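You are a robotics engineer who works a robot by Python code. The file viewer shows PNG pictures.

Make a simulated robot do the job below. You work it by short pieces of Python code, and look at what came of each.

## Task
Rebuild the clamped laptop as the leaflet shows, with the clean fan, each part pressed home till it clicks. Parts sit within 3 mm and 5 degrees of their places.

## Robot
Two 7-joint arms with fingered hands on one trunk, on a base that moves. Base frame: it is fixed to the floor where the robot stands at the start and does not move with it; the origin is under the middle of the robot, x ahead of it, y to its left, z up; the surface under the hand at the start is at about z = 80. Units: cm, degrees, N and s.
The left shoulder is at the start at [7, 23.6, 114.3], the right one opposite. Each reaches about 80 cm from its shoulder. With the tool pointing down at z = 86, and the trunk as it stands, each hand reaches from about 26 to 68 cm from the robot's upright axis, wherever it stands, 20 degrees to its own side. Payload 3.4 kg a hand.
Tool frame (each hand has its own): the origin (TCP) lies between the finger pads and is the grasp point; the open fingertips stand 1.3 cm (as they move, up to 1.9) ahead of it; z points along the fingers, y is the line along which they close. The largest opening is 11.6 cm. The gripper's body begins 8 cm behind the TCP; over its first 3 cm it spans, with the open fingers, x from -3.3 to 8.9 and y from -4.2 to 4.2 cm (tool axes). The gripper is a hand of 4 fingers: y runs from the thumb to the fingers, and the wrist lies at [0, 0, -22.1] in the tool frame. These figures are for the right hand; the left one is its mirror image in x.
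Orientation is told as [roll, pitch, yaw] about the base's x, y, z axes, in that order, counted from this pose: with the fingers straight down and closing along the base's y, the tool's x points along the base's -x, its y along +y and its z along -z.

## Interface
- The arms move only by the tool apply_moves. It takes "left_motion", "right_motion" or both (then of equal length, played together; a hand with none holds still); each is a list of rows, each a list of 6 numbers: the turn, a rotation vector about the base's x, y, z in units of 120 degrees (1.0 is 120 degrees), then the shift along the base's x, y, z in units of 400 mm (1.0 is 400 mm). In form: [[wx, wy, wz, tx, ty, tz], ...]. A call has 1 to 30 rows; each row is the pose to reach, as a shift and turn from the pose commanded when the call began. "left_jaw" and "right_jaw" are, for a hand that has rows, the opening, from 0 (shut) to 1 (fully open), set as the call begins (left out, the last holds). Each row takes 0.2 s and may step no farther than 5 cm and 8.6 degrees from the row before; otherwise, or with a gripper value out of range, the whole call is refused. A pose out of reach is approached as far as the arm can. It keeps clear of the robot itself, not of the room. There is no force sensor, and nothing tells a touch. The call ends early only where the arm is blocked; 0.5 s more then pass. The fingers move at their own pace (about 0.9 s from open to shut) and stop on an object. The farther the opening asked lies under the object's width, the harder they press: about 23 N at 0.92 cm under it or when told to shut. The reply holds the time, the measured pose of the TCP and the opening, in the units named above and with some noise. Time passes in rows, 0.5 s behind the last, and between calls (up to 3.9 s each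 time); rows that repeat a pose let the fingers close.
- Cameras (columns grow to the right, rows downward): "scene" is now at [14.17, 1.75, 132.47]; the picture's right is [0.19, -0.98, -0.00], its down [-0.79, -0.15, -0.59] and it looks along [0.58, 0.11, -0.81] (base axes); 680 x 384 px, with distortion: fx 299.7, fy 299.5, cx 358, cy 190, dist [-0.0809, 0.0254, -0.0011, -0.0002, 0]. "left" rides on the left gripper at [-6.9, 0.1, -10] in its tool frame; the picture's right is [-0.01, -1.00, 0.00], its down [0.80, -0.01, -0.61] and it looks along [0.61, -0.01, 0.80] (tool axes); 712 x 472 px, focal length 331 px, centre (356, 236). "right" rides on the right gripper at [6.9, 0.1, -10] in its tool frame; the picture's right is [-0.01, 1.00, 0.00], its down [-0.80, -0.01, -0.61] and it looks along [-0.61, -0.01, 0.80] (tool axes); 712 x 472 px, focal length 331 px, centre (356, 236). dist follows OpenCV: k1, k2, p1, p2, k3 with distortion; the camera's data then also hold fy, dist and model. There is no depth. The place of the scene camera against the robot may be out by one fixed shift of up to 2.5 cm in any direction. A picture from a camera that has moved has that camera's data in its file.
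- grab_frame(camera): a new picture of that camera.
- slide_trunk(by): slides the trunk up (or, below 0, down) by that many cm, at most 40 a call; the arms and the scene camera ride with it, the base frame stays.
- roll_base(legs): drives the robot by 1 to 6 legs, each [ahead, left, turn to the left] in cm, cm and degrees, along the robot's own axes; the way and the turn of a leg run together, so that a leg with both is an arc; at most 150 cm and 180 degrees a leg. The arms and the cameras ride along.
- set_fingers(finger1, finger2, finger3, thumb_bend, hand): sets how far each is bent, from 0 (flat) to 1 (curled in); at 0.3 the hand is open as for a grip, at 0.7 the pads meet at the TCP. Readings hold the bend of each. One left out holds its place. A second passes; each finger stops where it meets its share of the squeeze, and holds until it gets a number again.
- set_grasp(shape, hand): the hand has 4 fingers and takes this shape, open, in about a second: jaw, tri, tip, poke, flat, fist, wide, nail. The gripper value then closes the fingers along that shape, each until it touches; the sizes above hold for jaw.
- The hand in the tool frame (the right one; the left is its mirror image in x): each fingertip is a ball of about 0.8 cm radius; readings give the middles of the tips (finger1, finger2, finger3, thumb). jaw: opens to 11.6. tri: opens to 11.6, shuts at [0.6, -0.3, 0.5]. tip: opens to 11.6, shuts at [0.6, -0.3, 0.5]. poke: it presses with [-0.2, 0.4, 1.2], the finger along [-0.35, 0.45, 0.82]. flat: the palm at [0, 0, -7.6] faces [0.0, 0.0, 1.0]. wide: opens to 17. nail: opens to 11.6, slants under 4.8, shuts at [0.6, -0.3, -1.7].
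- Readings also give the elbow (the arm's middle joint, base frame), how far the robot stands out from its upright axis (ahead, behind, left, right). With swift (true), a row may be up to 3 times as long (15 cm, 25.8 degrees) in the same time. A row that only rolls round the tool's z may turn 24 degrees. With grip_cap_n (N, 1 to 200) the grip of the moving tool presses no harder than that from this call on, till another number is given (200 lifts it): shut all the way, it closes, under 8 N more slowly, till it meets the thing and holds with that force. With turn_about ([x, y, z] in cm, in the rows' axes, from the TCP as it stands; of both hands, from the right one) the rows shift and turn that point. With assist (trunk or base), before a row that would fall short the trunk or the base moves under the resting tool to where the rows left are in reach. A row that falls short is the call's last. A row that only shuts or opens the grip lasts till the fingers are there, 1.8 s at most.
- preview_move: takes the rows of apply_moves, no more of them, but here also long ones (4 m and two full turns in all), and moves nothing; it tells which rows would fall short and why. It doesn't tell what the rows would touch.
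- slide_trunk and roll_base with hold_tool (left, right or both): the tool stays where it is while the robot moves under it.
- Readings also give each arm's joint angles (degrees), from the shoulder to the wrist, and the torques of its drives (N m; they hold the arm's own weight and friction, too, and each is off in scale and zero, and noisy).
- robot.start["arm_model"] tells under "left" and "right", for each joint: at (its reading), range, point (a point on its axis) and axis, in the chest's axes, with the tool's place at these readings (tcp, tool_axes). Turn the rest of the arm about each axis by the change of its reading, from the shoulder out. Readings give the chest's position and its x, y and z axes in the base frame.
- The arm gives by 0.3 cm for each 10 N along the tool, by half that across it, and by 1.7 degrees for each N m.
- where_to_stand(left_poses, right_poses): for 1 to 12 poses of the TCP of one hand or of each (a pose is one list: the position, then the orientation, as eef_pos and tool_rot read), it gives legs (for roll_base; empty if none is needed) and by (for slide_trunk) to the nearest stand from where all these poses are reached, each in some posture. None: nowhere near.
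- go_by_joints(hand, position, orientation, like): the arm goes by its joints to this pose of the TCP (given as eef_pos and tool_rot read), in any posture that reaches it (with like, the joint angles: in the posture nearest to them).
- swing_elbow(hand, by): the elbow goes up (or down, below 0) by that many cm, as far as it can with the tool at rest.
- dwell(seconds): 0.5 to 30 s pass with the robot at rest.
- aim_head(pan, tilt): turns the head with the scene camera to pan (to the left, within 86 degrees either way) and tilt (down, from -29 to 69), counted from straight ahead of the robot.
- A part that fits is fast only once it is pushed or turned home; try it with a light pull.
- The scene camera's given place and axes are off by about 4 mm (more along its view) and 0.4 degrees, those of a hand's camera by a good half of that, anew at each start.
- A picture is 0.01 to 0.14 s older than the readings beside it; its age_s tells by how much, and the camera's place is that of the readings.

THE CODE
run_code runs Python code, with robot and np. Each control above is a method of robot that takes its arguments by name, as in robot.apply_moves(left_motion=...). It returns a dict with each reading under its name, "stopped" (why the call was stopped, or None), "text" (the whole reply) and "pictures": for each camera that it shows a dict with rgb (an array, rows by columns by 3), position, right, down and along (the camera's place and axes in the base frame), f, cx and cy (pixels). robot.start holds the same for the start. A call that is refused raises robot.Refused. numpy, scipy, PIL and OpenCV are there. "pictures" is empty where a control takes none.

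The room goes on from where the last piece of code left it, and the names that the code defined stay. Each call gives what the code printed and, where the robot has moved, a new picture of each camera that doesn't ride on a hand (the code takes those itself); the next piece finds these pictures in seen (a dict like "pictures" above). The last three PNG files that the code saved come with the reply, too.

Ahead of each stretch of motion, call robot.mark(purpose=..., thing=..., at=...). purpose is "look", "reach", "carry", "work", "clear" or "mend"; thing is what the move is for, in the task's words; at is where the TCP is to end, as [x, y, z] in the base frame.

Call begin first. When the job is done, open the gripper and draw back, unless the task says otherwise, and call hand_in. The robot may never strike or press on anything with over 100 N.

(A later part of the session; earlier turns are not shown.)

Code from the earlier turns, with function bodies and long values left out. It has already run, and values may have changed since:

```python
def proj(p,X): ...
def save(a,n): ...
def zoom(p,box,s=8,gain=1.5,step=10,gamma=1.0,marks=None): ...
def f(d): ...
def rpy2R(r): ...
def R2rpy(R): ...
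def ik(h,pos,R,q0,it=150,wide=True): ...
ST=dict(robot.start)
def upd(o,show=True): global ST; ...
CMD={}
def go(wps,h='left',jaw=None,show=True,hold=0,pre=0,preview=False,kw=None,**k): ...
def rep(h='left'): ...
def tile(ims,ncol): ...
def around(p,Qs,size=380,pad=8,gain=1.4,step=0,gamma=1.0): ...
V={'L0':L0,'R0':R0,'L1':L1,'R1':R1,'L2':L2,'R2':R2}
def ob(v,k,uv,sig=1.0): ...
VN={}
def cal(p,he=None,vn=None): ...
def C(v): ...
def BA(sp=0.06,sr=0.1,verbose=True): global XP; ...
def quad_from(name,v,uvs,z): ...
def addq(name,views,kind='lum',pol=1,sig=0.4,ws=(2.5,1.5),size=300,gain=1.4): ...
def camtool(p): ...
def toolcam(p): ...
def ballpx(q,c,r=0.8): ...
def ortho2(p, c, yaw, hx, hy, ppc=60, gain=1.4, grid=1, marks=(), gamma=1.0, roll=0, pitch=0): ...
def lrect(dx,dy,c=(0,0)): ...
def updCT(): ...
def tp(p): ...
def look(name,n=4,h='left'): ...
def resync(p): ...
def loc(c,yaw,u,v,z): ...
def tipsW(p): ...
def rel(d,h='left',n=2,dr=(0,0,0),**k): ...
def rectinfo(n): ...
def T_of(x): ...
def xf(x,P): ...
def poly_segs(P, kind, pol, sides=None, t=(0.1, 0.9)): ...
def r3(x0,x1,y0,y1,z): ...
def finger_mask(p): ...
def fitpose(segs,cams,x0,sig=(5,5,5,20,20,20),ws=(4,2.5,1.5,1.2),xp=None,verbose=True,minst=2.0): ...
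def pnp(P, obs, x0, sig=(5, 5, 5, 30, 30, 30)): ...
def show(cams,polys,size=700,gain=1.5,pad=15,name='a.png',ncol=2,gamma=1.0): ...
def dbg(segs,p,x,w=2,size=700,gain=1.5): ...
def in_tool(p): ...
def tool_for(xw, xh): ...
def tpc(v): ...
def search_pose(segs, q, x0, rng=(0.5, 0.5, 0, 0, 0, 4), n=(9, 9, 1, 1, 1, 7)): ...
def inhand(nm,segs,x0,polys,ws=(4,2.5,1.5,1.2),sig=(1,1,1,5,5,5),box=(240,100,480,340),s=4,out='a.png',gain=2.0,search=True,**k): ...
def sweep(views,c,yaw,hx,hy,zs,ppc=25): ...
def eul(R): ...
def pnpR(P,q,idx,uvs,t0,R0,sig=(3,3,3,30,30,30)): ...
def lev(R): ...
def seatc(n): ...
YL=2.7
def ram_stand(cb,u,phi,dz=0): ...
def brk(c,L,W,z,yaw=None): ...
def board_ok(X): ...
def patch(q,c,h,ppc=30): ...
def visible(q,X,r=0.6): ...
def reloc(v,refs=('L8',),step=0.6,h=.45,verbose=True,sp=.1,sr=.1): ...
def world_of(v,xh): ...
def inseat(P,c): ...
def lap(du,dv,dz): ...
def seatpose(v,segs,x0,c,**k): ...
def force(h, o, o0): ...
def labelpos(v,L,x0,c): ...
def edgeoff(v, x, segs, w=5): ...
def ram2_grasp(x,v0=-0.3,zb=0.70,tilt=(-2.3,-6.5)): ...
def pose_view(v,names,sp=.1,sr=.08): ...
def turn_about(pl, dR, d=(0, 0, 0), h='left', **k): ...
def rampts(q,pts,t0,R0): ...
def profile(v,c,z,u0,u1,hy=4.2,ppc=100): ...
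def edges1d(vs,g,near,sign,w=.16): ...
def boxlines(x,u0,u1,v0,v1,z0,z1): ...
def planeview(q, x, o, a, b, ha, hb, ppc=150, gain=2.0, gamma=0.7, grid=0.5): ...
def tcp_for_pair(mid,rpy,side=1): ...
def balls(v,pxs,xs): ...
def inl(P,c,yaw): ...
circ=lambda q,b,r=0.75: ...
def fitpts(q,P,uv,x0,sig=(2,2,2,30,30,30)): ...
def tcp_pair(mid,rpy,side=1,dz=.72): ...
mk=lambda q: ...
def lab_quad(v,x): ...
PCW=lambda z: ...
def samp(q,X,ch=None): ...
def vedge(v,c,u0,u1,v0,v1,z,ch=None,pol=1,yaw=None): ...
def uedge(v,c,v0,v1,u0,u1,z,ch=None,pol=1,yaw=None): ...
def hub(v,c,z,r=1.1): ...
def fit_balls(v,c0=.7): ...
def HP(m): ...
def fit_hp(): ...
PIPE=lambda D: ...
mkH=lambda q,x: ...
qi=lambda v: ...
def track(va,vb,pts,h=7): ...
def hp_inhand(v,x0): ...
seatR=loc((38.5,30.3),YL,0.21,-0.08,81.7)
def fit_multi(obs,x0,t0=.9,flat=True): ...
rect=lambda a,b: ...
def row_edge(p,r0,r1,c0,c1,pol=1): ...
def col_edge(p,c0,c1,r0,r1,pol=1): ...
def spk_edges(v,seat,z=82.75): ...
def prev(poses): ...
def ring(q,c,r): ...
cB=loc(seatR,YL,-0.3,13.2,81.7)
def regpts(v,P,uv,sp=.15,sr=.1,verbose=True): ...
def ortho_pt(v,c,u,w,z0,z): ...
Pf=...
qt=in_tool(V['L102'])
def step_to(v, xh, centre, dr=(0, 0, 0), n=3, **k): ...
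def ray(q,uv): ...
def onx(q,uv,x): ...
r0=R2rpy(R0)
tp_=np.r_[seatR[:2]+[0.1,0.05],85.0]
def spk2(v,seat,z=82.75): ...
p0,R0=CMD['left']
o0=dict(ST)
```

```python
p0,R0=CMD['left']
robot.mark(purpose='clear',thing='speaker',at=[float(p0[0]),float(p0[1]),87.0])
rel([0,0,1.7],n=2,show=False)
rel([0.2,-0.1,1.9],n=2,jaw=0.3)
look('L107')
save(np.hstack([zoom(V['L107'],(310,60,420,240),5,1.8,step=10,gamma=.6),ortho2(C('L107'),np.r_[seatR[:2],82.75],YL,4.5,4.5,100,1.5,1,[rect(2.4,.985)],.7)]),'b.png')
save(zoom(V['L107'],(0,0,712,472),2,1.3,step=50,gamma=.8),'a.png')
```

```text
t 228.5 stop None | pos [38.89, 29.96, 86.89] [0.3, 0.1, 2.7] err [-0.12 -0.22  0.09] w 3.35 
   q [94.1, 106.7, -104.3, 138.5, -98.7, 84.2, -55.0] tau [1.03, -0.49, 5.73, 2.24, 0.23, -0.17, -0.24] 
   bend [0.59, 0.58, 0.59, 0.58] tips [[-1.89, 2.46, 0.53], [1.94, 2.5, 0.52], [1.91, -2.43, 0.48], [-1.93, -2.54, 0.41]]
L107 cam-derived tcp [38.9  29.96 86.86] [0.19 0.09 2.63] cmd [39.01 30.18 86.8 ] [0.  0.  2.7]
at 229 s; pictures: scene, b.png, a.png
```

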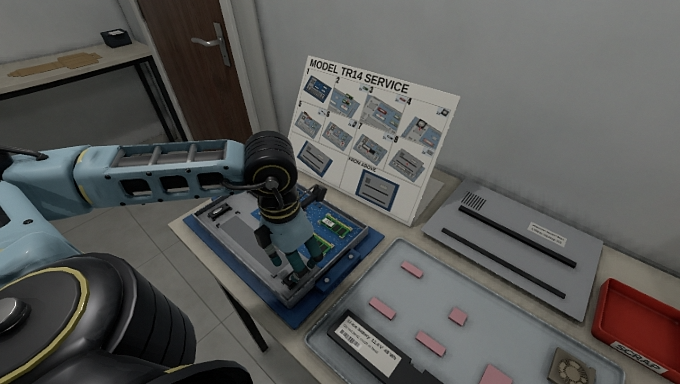

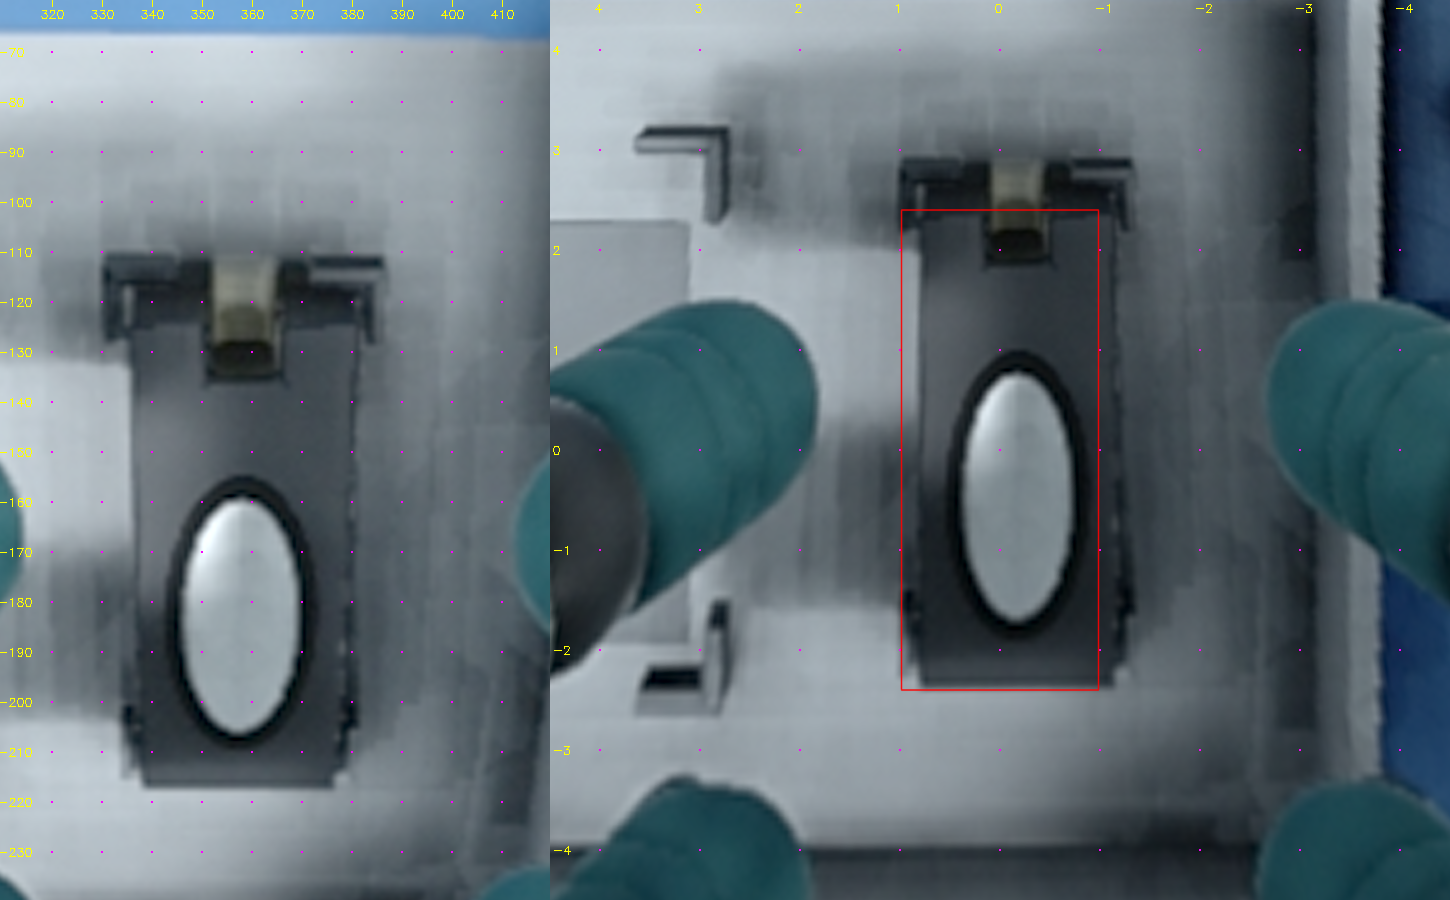

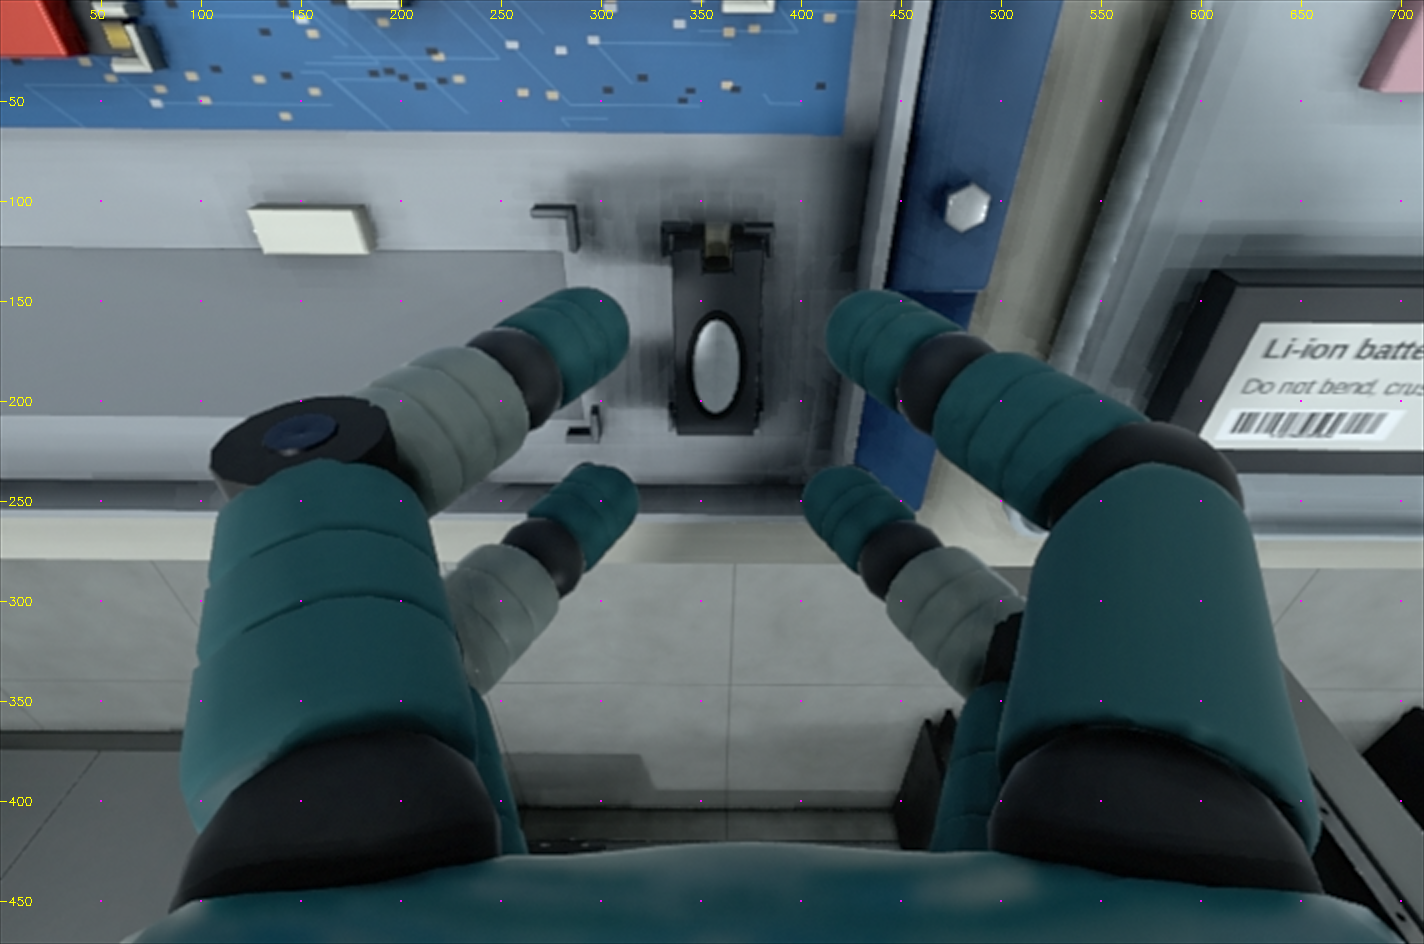

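```python
regpts('L107',[Pf[0],Pf[3],Pf[4]],[proj(C('L107'),loc(seatR,YL,2.29,3.10,82.75)),[329.8,113.2],[386.3,113.8]])
print(spk2('L105',seatR)); print(spk2('L107',seatR)); print(spk2('L107',seatR,82.6))
x0=VN['L107'].copy(); reloc('L107',refs=('L21','L64','L41','L8')); print(spk2('L107',seatR,82.6))
cb=np.array([38.4,8.6,81.95])
vis=[]
for k in [k for k in V if k[0] in 'LR']:
    q=C(k); n=0
    for X in (cb,cb+[0,8,0],cb-[0,8,0]):
        uv=proj(q,X)
        if (X-q['position'])@q['along']>0 and 5<uv[0]<705 and 5<uv[1]<410: n+=1
    if n>=2: vis.append((k,n,round(float(np.linalg.norm(q['position']-cb)),1),k in VN))
print(vis)
```

```text
reg L107 [ 0.03   0.153  0.009  0.018 -0.002  0.003] res [[0.1, 0.2], [-0.3, -0.1], [0.1, -0.1]]
[-2.49  -2.489  0.667 -1.769  0.494 -0.565]
[-2.359 -2.349  0.773 -1.652  0.514 -0.556]
[-2.461 -2.451  0.705 -1.747  0.516 -0.56 ]
reloc L107 38 [ 0.011  0.175 -0.089  0.035 -0.005 -0.01 ] sd [0.026 0.024 0.024 0.094 0.097 0.056] med px 0.15
[-2.41  -2.4    0.734 -1.701  0.543 -0.528]
[('L0', 3, 48.6, True), ('L1', 3, 51.3, True), ('L2', 3, 39.0, True), ('L8', 3, 36.5, True), ('L9', 3, 20.2, True), ('L10', 2, 18.6, False), ('L12', 3, 19.5, False), ('L13', 3, 19.5, False), ('L14', 3, 20.3, False), ('L15', 3, 20.3, False), ('L16', 3, 20.3, False), ('L17', 3, 19.4, False), ('L18', 3, 20.4, False), ('L19', 3, 21.3, False), ('L20', 3, 22.7, False), ('L44', 3, 29.5, False), ('L45', 3, 28.0, False), ('L46', 3, 27.8, False), ('L47', 3, 28.0, False), ('L48', 3, 27.4, False), ('L49', 3, 27.5, False), ('L50', 3, 26.8, False), ('L51', 3, 26.2, False), ('L52', 2, 23.9, False), ('L53', 3, 26.3, False), ('L54', 3, 26.2, False), ('L55', 3, 28.2, False), ('L58', 2, 25.8, False), ('L75', 2, 22.7, False), ('L78', 2, 21.3, False), ('L97', 2, 11.7, False),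 ('L98', 2, 11.4, False), ('L99', 2, 11.3, False), ('L100', 2, 11.3, False)]
at 229 s; pictures: none, as the robot has not moved
```

```python
ims=[ortho2(C(v),cb,0,4.6,12,60,1.4,1,[],.7) for v in ('L9','L20','L107')]
save(np.vstack(ims),'a.png')
ims=[ortho2(C(v),cb,0,4.6,12,60,1.4,1,[],.7) for v in ('L96','L101','L102')]
save(np.vstack(ims),'b.png')
```

```text
at 229 s; pictures: a.png, b.png
```

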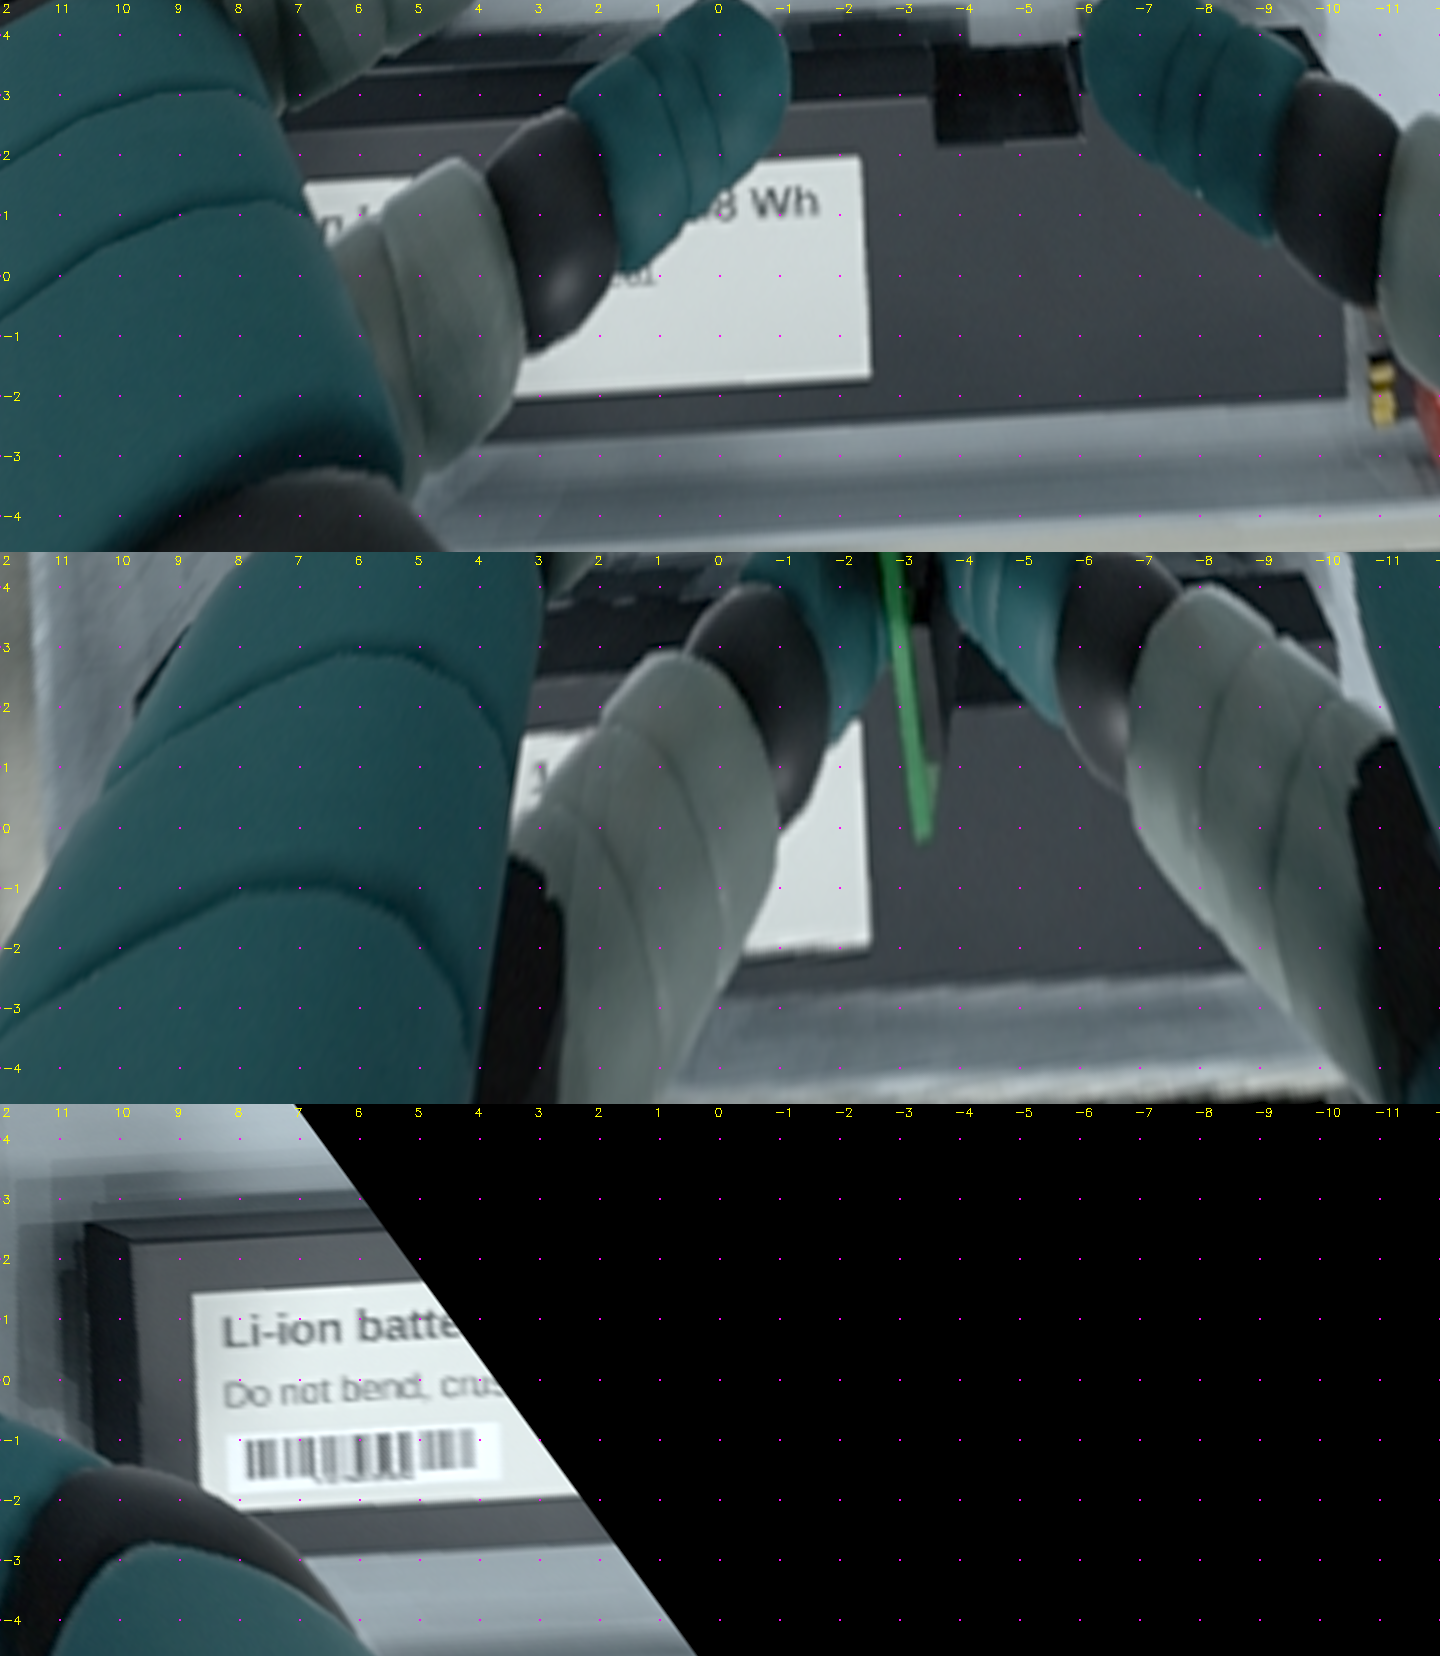

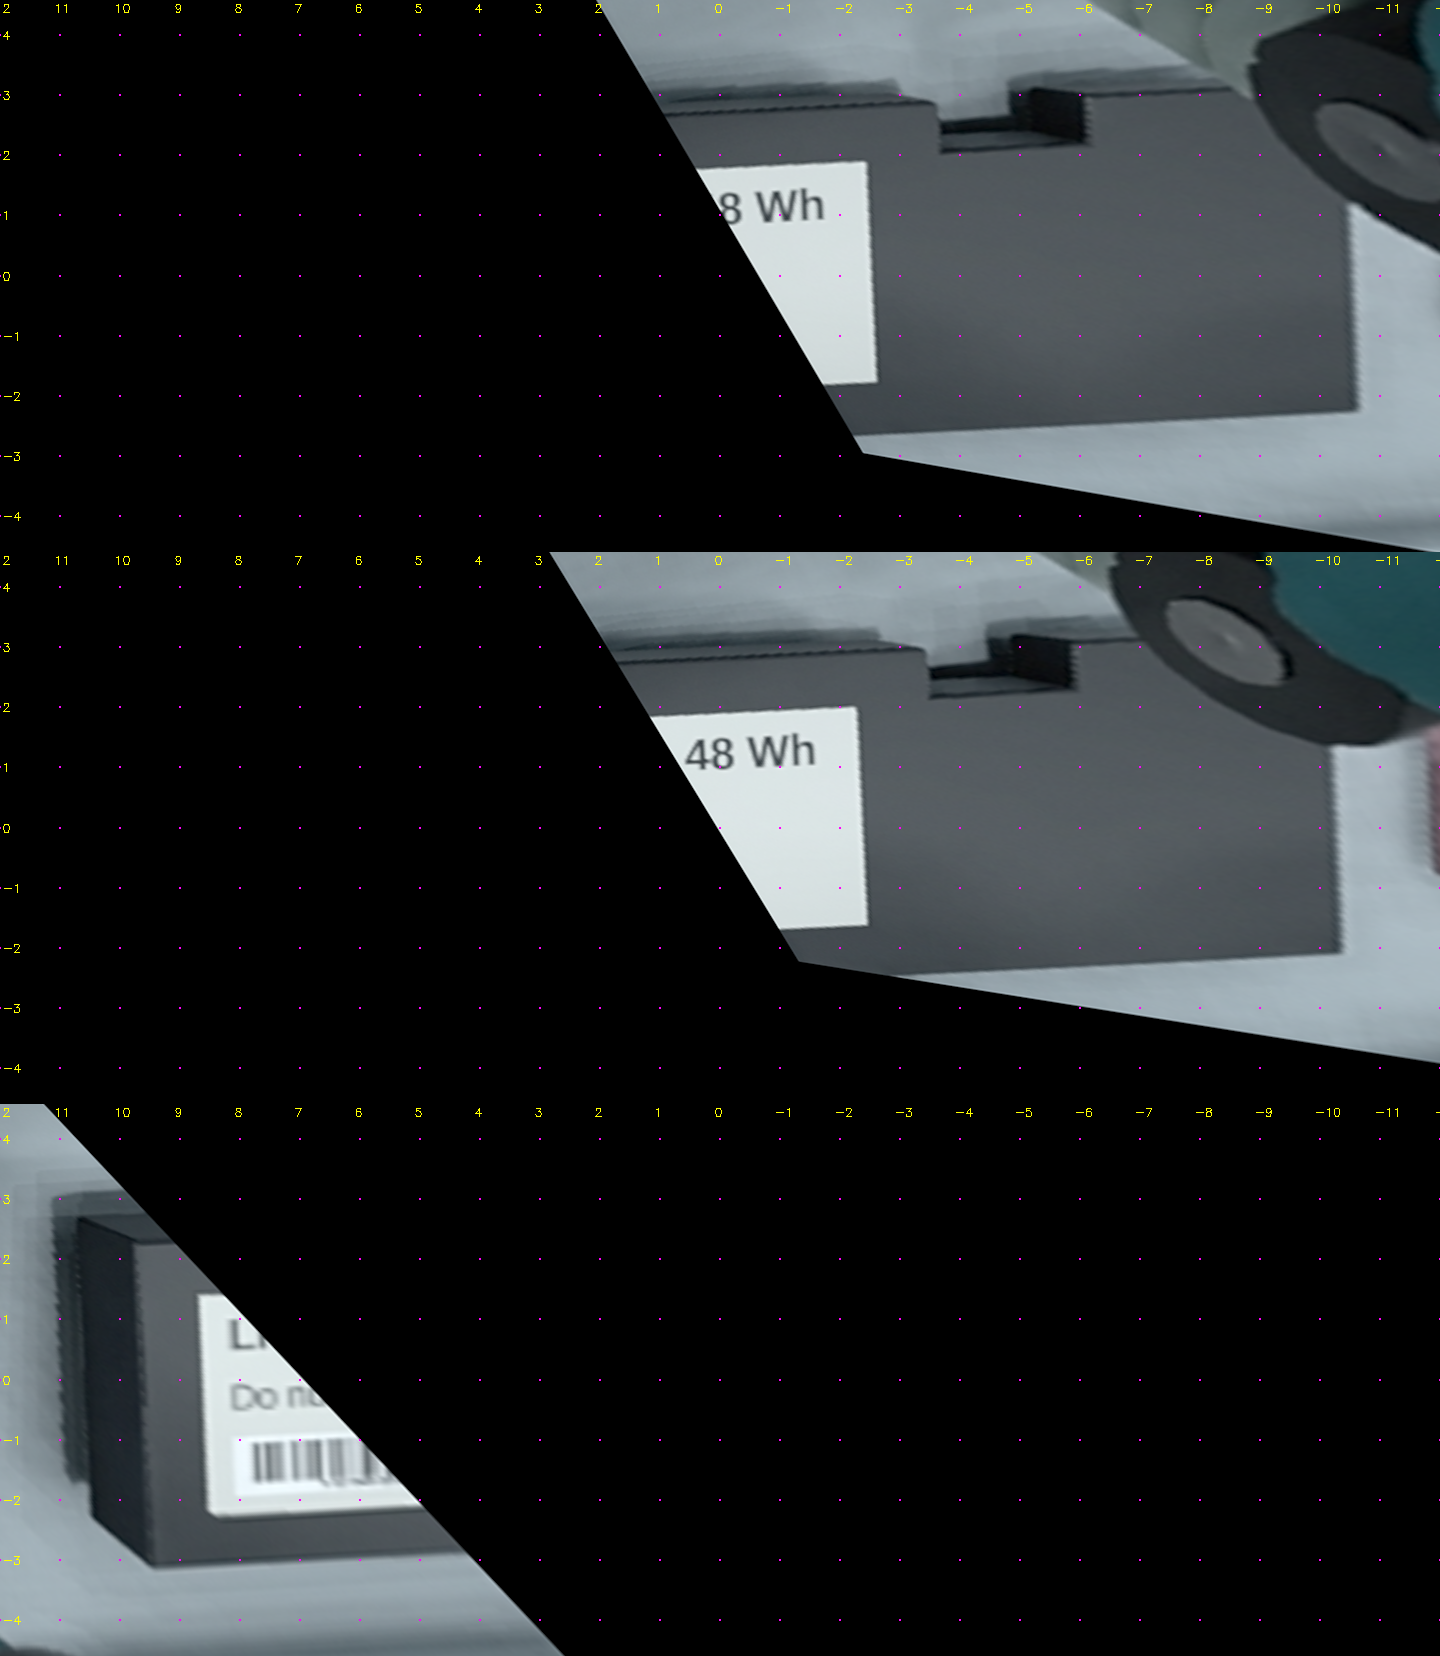

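```python
cBat=np.array([38.48,8.28,81.95]); yB=2.8
seatB=loc(cB,YL,0.26,0.075,81.7); print(seatB)
r=(0,0,92.8)
prev([((39.5,22,89),(0,0,45)),(cBat+[0,0,5],r),(cBat+[0,0,0.3],r),(cBat+[0,0,6],r),((38.5,25,88),r),(np.r_[seatB[:2],86],r),(np.r_[seatB[:2],83.2],r)])
cp=np.array(ST['chest position']); ca=np.array(ST['chest axes']); print(cp,ca,ST['trunk travel left (down, up)'])
def ikw(h,pos,rpy,q0=None,dz=0,db=(0,0)):
    A=np.array(ST['chest axes']).T; c=np.array(ST['chest position'])+[db[0],db[1],dz]
    q,e,m,P=ik(h,A.T@(np.array(pos)-c),A.T@rpy2R(rpy),q0 if q0 is not None else ST[h+'_joint angles']); return q.round(0),round(e,2),round(m,1)
for dz in (0,5,8):
    print(dz,ikw('left',cBat+[0,0,.3],r,dz=dz),ikw('left',cBat+[0,0,6],r,dz=dz),ikw('left',[38.5,20,88],r,dz=dz),ikw('left',np.r_[seatB[:2],83.2],r,dz=dz))
```

```text
[38.04824166 43.48836    81.7       ]
left hand would fall short: row 1, 2, 5, 6, 7 (row 1: joint 4 at its end (1 is at the shoulder); short by 1.2 cm and 6.0 degrees; another posture of the arm reaches the last pose; with assist the robot looks for a place from which the rows are in reach)
left fingertips at the last pose, as now bent (base frame): [[35.4, 45.1, 82.8], [35.5, 41.3, 82.8], [40.4, 41.6, 82.8], [40.3, 45.4, 82.9]]
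[ 10.11  -6.94 113.73] [[ 1.      0.002  -0.0011]
 [-0.002   1.     -0.0001]
 [ 0.0011  0.0001  1.    ]] [-64.5, 29.5]
0 (array([  82.,   56., -105.,  140., -110.,   80.,   89.]), np.float64(0.0), np.float64(3.7)) (array([  96.,   57., -105.,  144.,  -96.,   81.,   90.]), np.float64(0.0), np.float64(0.3)) (array([ 81.,  89., -91., 144., -98.,  85.,  60.]), np.float64(1.62), np.float64(0.0)) (array([ 66., 112., -88., 116., -91.,  68.,   8.]), np.float64(0.0), np.float64(27.5))
5 (array([  71.,   55., -104.,  135., -120.,   78.,   88.]), np.float64(0.0), np.float64(8.7)) (array([  84.,   56., -105.,  141., -108.,   80.,   89.]), np.float64(0.0), np.float64(3.1)) (array([  72.,   87.,  -93.,  143., -108.,   78.,   61.]), np.float64(0.0), np.float64(0.5)) (array([ 61., 107., -93., 113., -94.,  59.,   9.]), np.float64(0.0), np.float64(31.4))
8 (array([  65.,   53., -104.,  131., -124.,   76.,   87.]), np.float64(0.0), np.float64(12.6)) (array([  77.,   55., -105.,  138., -114.,   79.,   89.]), np.float64(0.0), np.float64(5.8)) (array([  66.,   85.,  -94.,  141., -114.,   74.,   62.]), np.float64(0.0), np.float64(3.3)) (array([ 57., 103., -94., 110., -96.,  54.,  10.]), np.float64(0.0), np.float64(34.5))
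at 229 s; pictures: scene
```

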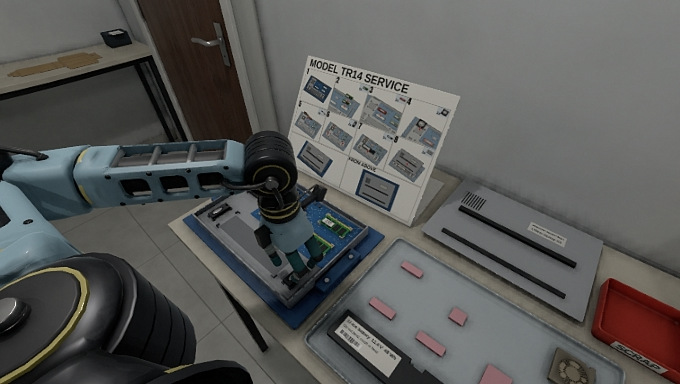

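```python
robot.mark(purpose='reach',thing='battery',at=[38.48,8.28,82.3])
z0=ST['left_eef_pos'][2]
upd(robot.slide_trunk(by=8),False)
for h in ('left','right'): CMD[h]=(CMD[h][0]+[0,0,8],CMD[h][1])
rep('left'); rep('right')
wps=[((42.5,20,92.5),(0,0,45)),(cBat+[0.1,0.1,5],(0,0,92.8))]
go(wps,preview=True)
```

```text
t 230.0 stop None | pos [38.89, 30.02, 94.83] [0.3, 0.2, 2.7] err [-0.12 -0.16  0.03] w 3.41 
   q [96.5, 106.8, -106.6, 138.4, -99.1, 84.7, -55.2] tau [1.46, 0.12, 5.75, 2.5, 0.22, -0.12, -0.29] 
   bend [0.58, 0.58, 0.58, 0.58] tips [[-1.85, 2.52, 0.43], [1.94, 2.5, 0.52], [1.83, -2.48, 0.5], [-1.87, -2.46, 0.56]]
t 230.0 stop None | pos [43.05, -41.02, 102.0] [-0.1, 0.1, 87.9] err [ 0.05 -0.02  0.  ] w 11.59 
   q [85.1, 95.1, -79.9, 134.2, -86.2, 93.3, 41.4] tau [3.51, 1.68, 5.54, -0.27, 0.01, 0.07, -0.04] 
   bend [0.3, 0.3, 0.3, 0.3] tips [[1.91, 6.66, 0.51], [-1.9, 6.61, 0.46], [-1.98, -6.53, 0.45], [1.95, -6.61, 0.54]]
13 every row is in reach
left fingertips at the last pose, as now bent (base frame): [[35.8, 10.0, 86.5], [36.0, 6.2, 86.5], [41.0, 6.5, 86.5], [40.8, 10.3, 86.5]]
at 230 s; pictures: scene
```

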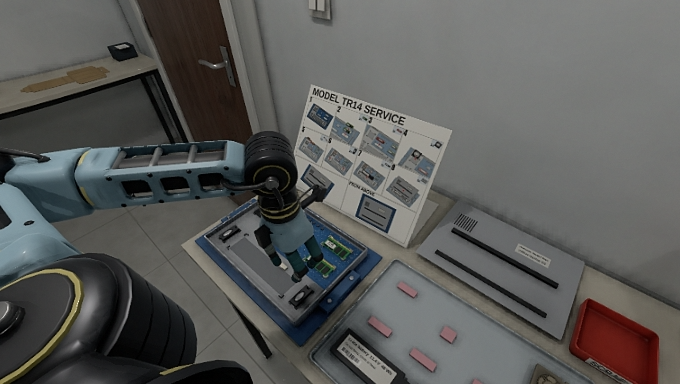

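```python
look('L108'); reloc('L108',refs=('L21','L64','L41','L8'))
go(wps,jaw=0.55)
look('L109')
save(zoom(V['L108'],(0,0,712,472),2,1.3,step=50,gamma=.8),'c.png')
save(zoom(V['L109'],(0,0,712,472),2,1.3,step=50,gamma=.8),'a.png')
save(ortho2(C('L109'),cBat,yB,6,12,60,1.4,1,[rect(2.7,10)],.7),'b.png')
```

```text
L108 cam-derived tcp [38.99 30.1  94.73] [0.23 0.2  2.68] cmd [39.01 30.18 94.8 ] [0.  0.  2.7]
reloc L108 24 [-0.042  0.062 -0.039  0.019  0.016 -0.025] sd [0.037 0.038 0.063 0.093 0.093 0.085] med px 0.08
t 233.1 stop None | pos [38.34, 8.11, 87.1] [-0.2, 0.1, 92.5] err [-0.24 -0.27  0.15] w 6.35 
   q [79.3, 54.1, -110.4, 138.2, -116.7, 76.0, 90.9] tau [5.47, 0.65, 4.87, 3.33, 0.13, -0.17, -0.2] 
   bend [0.48, 0.48, 0.48, 0.48] tips [[-1.93, 3.96, 0.45], [1.87, 3.92, 0.47], [1.9, -4.03, 0.48], [-1.91, -4.02, 0.51]]
L109 cam-derived tcp [38.41  8.21 86.96] [-0.23  0.01 92.43] cmd [38.58  8.38 86.95] [ 0.   0.  92.8]
at 233 s; pictures: scene, c.png, a.png, b.png
```

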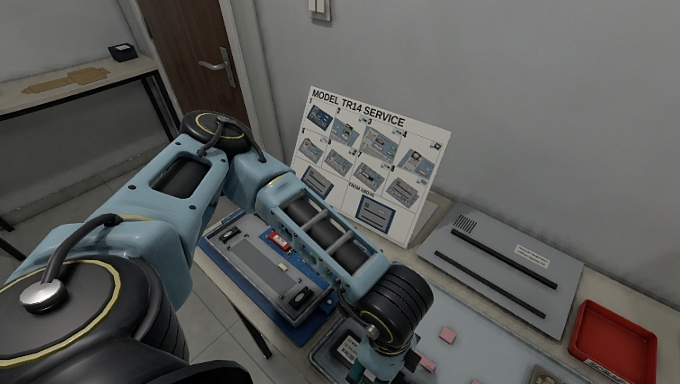

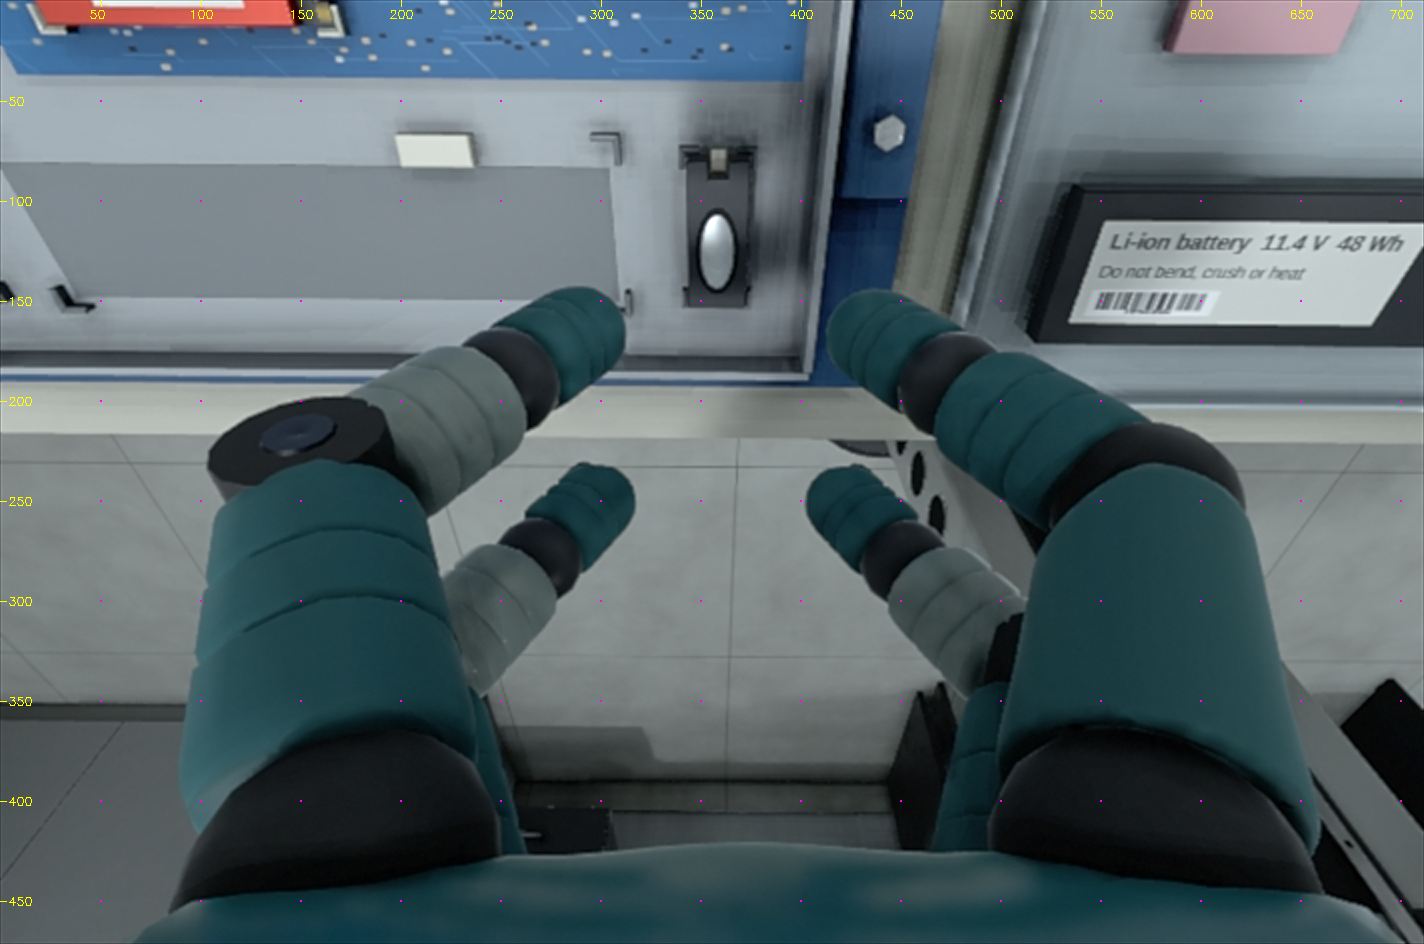

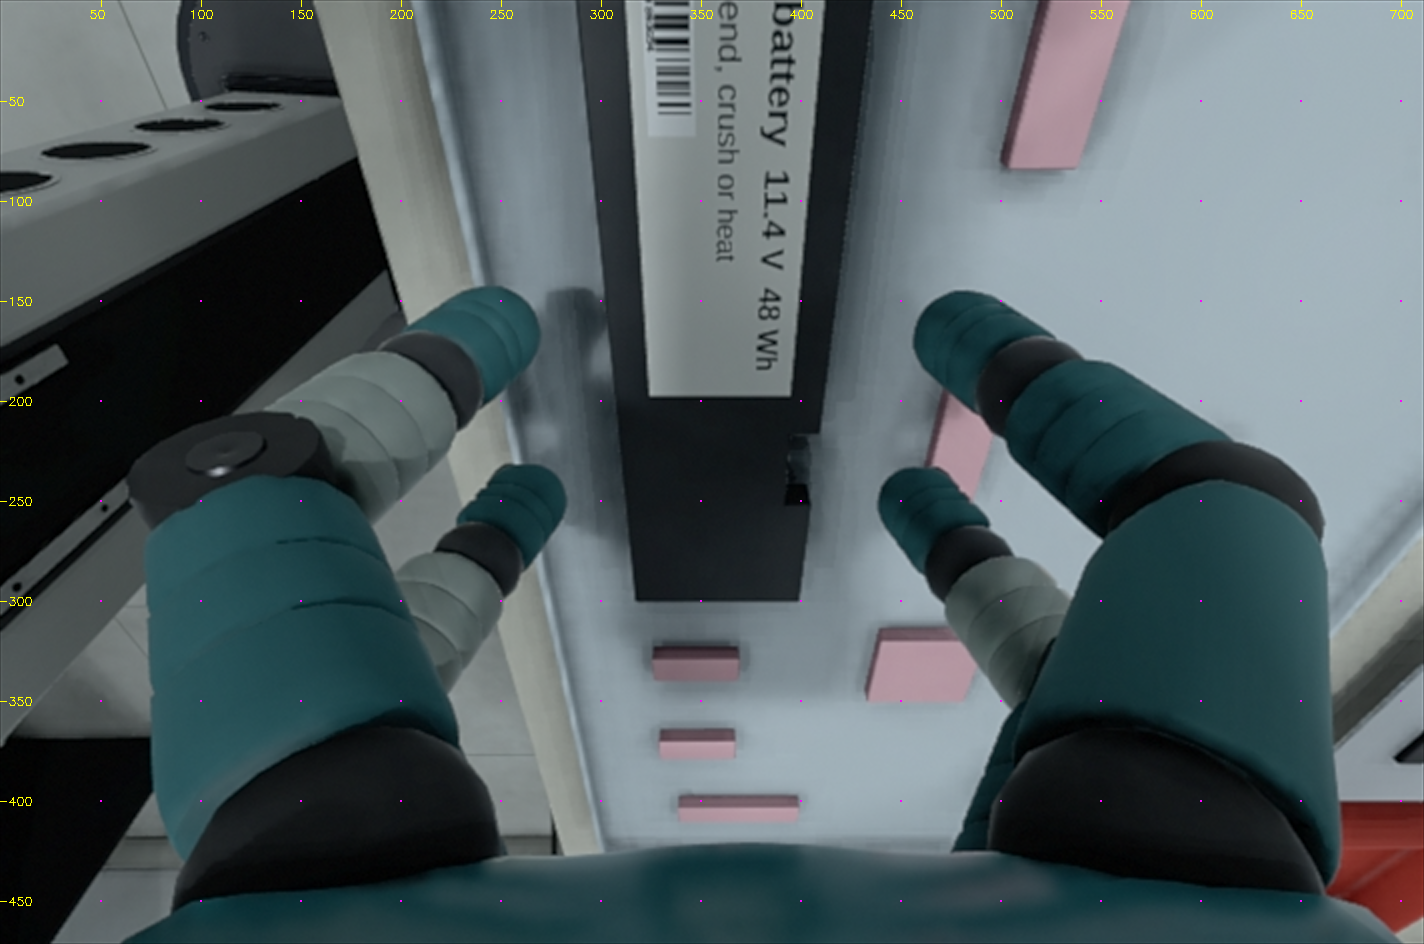

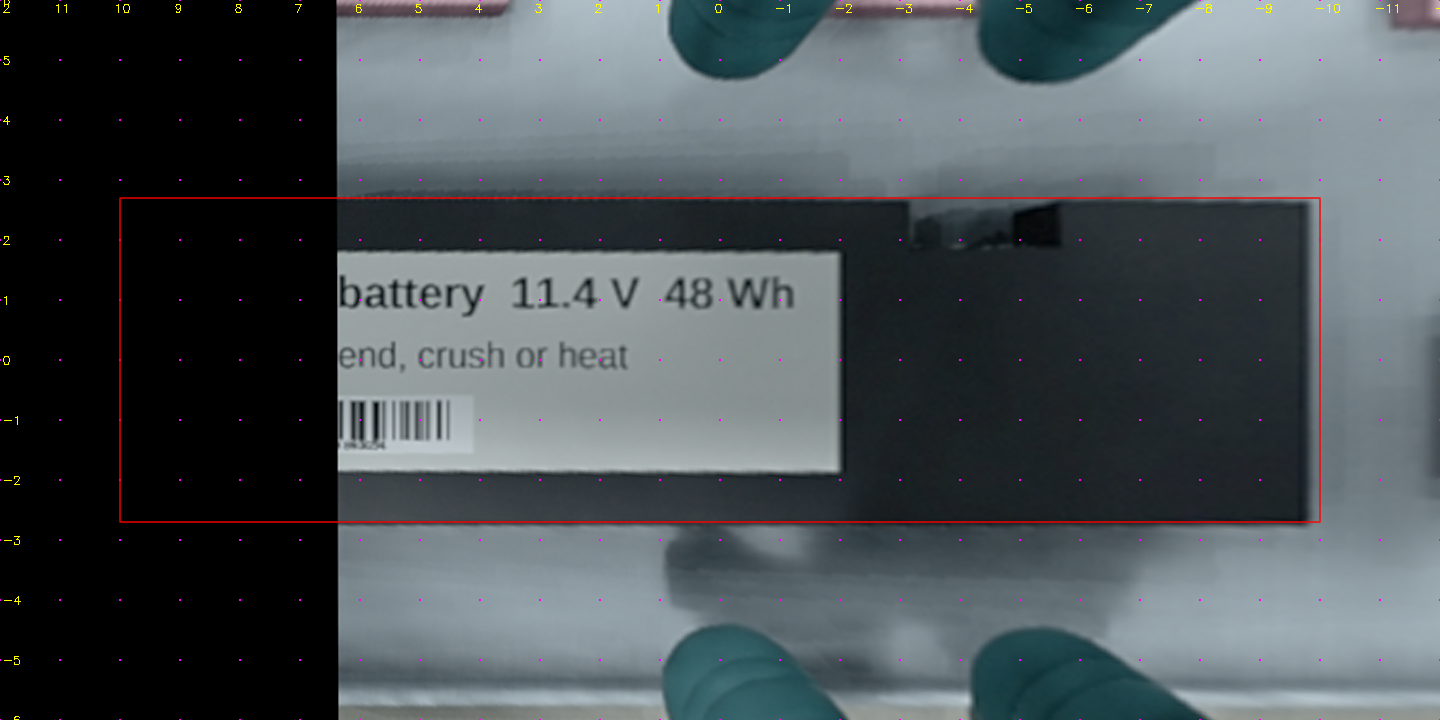

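```python
def bat_edges(v,c,yaw,z):
    r={}
    r['far']=[vv for vv in (uedge(v,c,-1.0,0.5,2.3,3.1,z,pol=1,yaw=yaw),uedge(v,c,-9.2,-7,2.3,3.1,z,pol=1,yaw=yaw))]
    r['near']=[vv for vv in (uedge(v,c,4,5.5,-3.1,-2.3,z,pol=-1,yaw=yaw),uedge(v,c,-9.2,-7,-3.1,-2.3,z,pol=-1,yaw=yaw))]
    r['end']=[vedge(v,c,1,2,-10.5,-9.3,z,pol=-1,yaw=yaw),vedge(v,c,-2,-1,-10.5,-9.3,z,pol=-1,yaw=yaw)]
    r['lab']=[vedge(v,c,-1.5,0,-2.6,-1.5,z,pol=1,yaw=yaw),uedge(v,c,-1.8,0,1.5,2.2,z,pol=-1,yaw=yaw),uedge(v,c,-1.8,0,-2.2,-1.5,z,pol=1,yaw=yaw),uedge(v,c,4,5.5,1.5,2.2,z,pol=-1,yaw=yaw),uedge(v,c,2,3.5,-2.2,-1.6,z,pol=1,yaw=yaw)]
    return {k:np.round(x,3).tolist() for k,x in r.items()}
print(bat_edges('L109',cBat,yB,81.95))
off=tpc('L109')[0]-CMD['left'][0]
tg=loc(cBat,yB,-0.02,0.05,82.6)
go([(tg-off,(0.2,0,93.1))],n=5)
look('L110'); print(bat_edges('L110',cBat,yB,81.95))
save(zoom(V['L110'],(0,0,712,472),2,1.3,step=50,gamma=.8),'a.png')
save(ortho2(C('L110'),cBat,yB,6,12,60,1.4,1,[rect(2.7,10)],.7),'b.png')
```

```text
{'far': [2.683, 2.662], 'near': [-2.759, -2.762], 'end': [-9.839, -9.836], 'lab': [-1.988, 1.792, -1.866, 1.798, -1.856]}
t 234.6 stop None | pos [38.48, 8.32, 82.68] [0.1, 0.0, 92.8] err [-0.15 -0.18  0.09] w 6.35 
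   q [76.1, 51.6, -115.0, 133.0, -122.4, 71.1, 91.6] tau [6.0, 1.15, 4.32, 3.75, 0.07, -0.22, -0.21] 
   bend [0.48, 0.48, 0.48, 0.48] tips [[-1.93, 3.96, 0.45], [1.87, 3.92, 0.47], [1.9, -4.03, 0.48], [-1.91, -4.02, 0.51]]
L110 cam-derived tcp [38.52  8.2  82.74] [ 0.02 -0.07 92.88] cmd [38.63  8.5  82.59] [ 0.2  0.  93.1]
{'far': [2.812, 2.801], 'near': [-2.728, -2.704], 'end': [-10.266, -10.27], 'lab': [-2.279, 1.907, -1.808, 1.905, -1.806]}
at 235 s; pictures: scene, a.png, b.png
```

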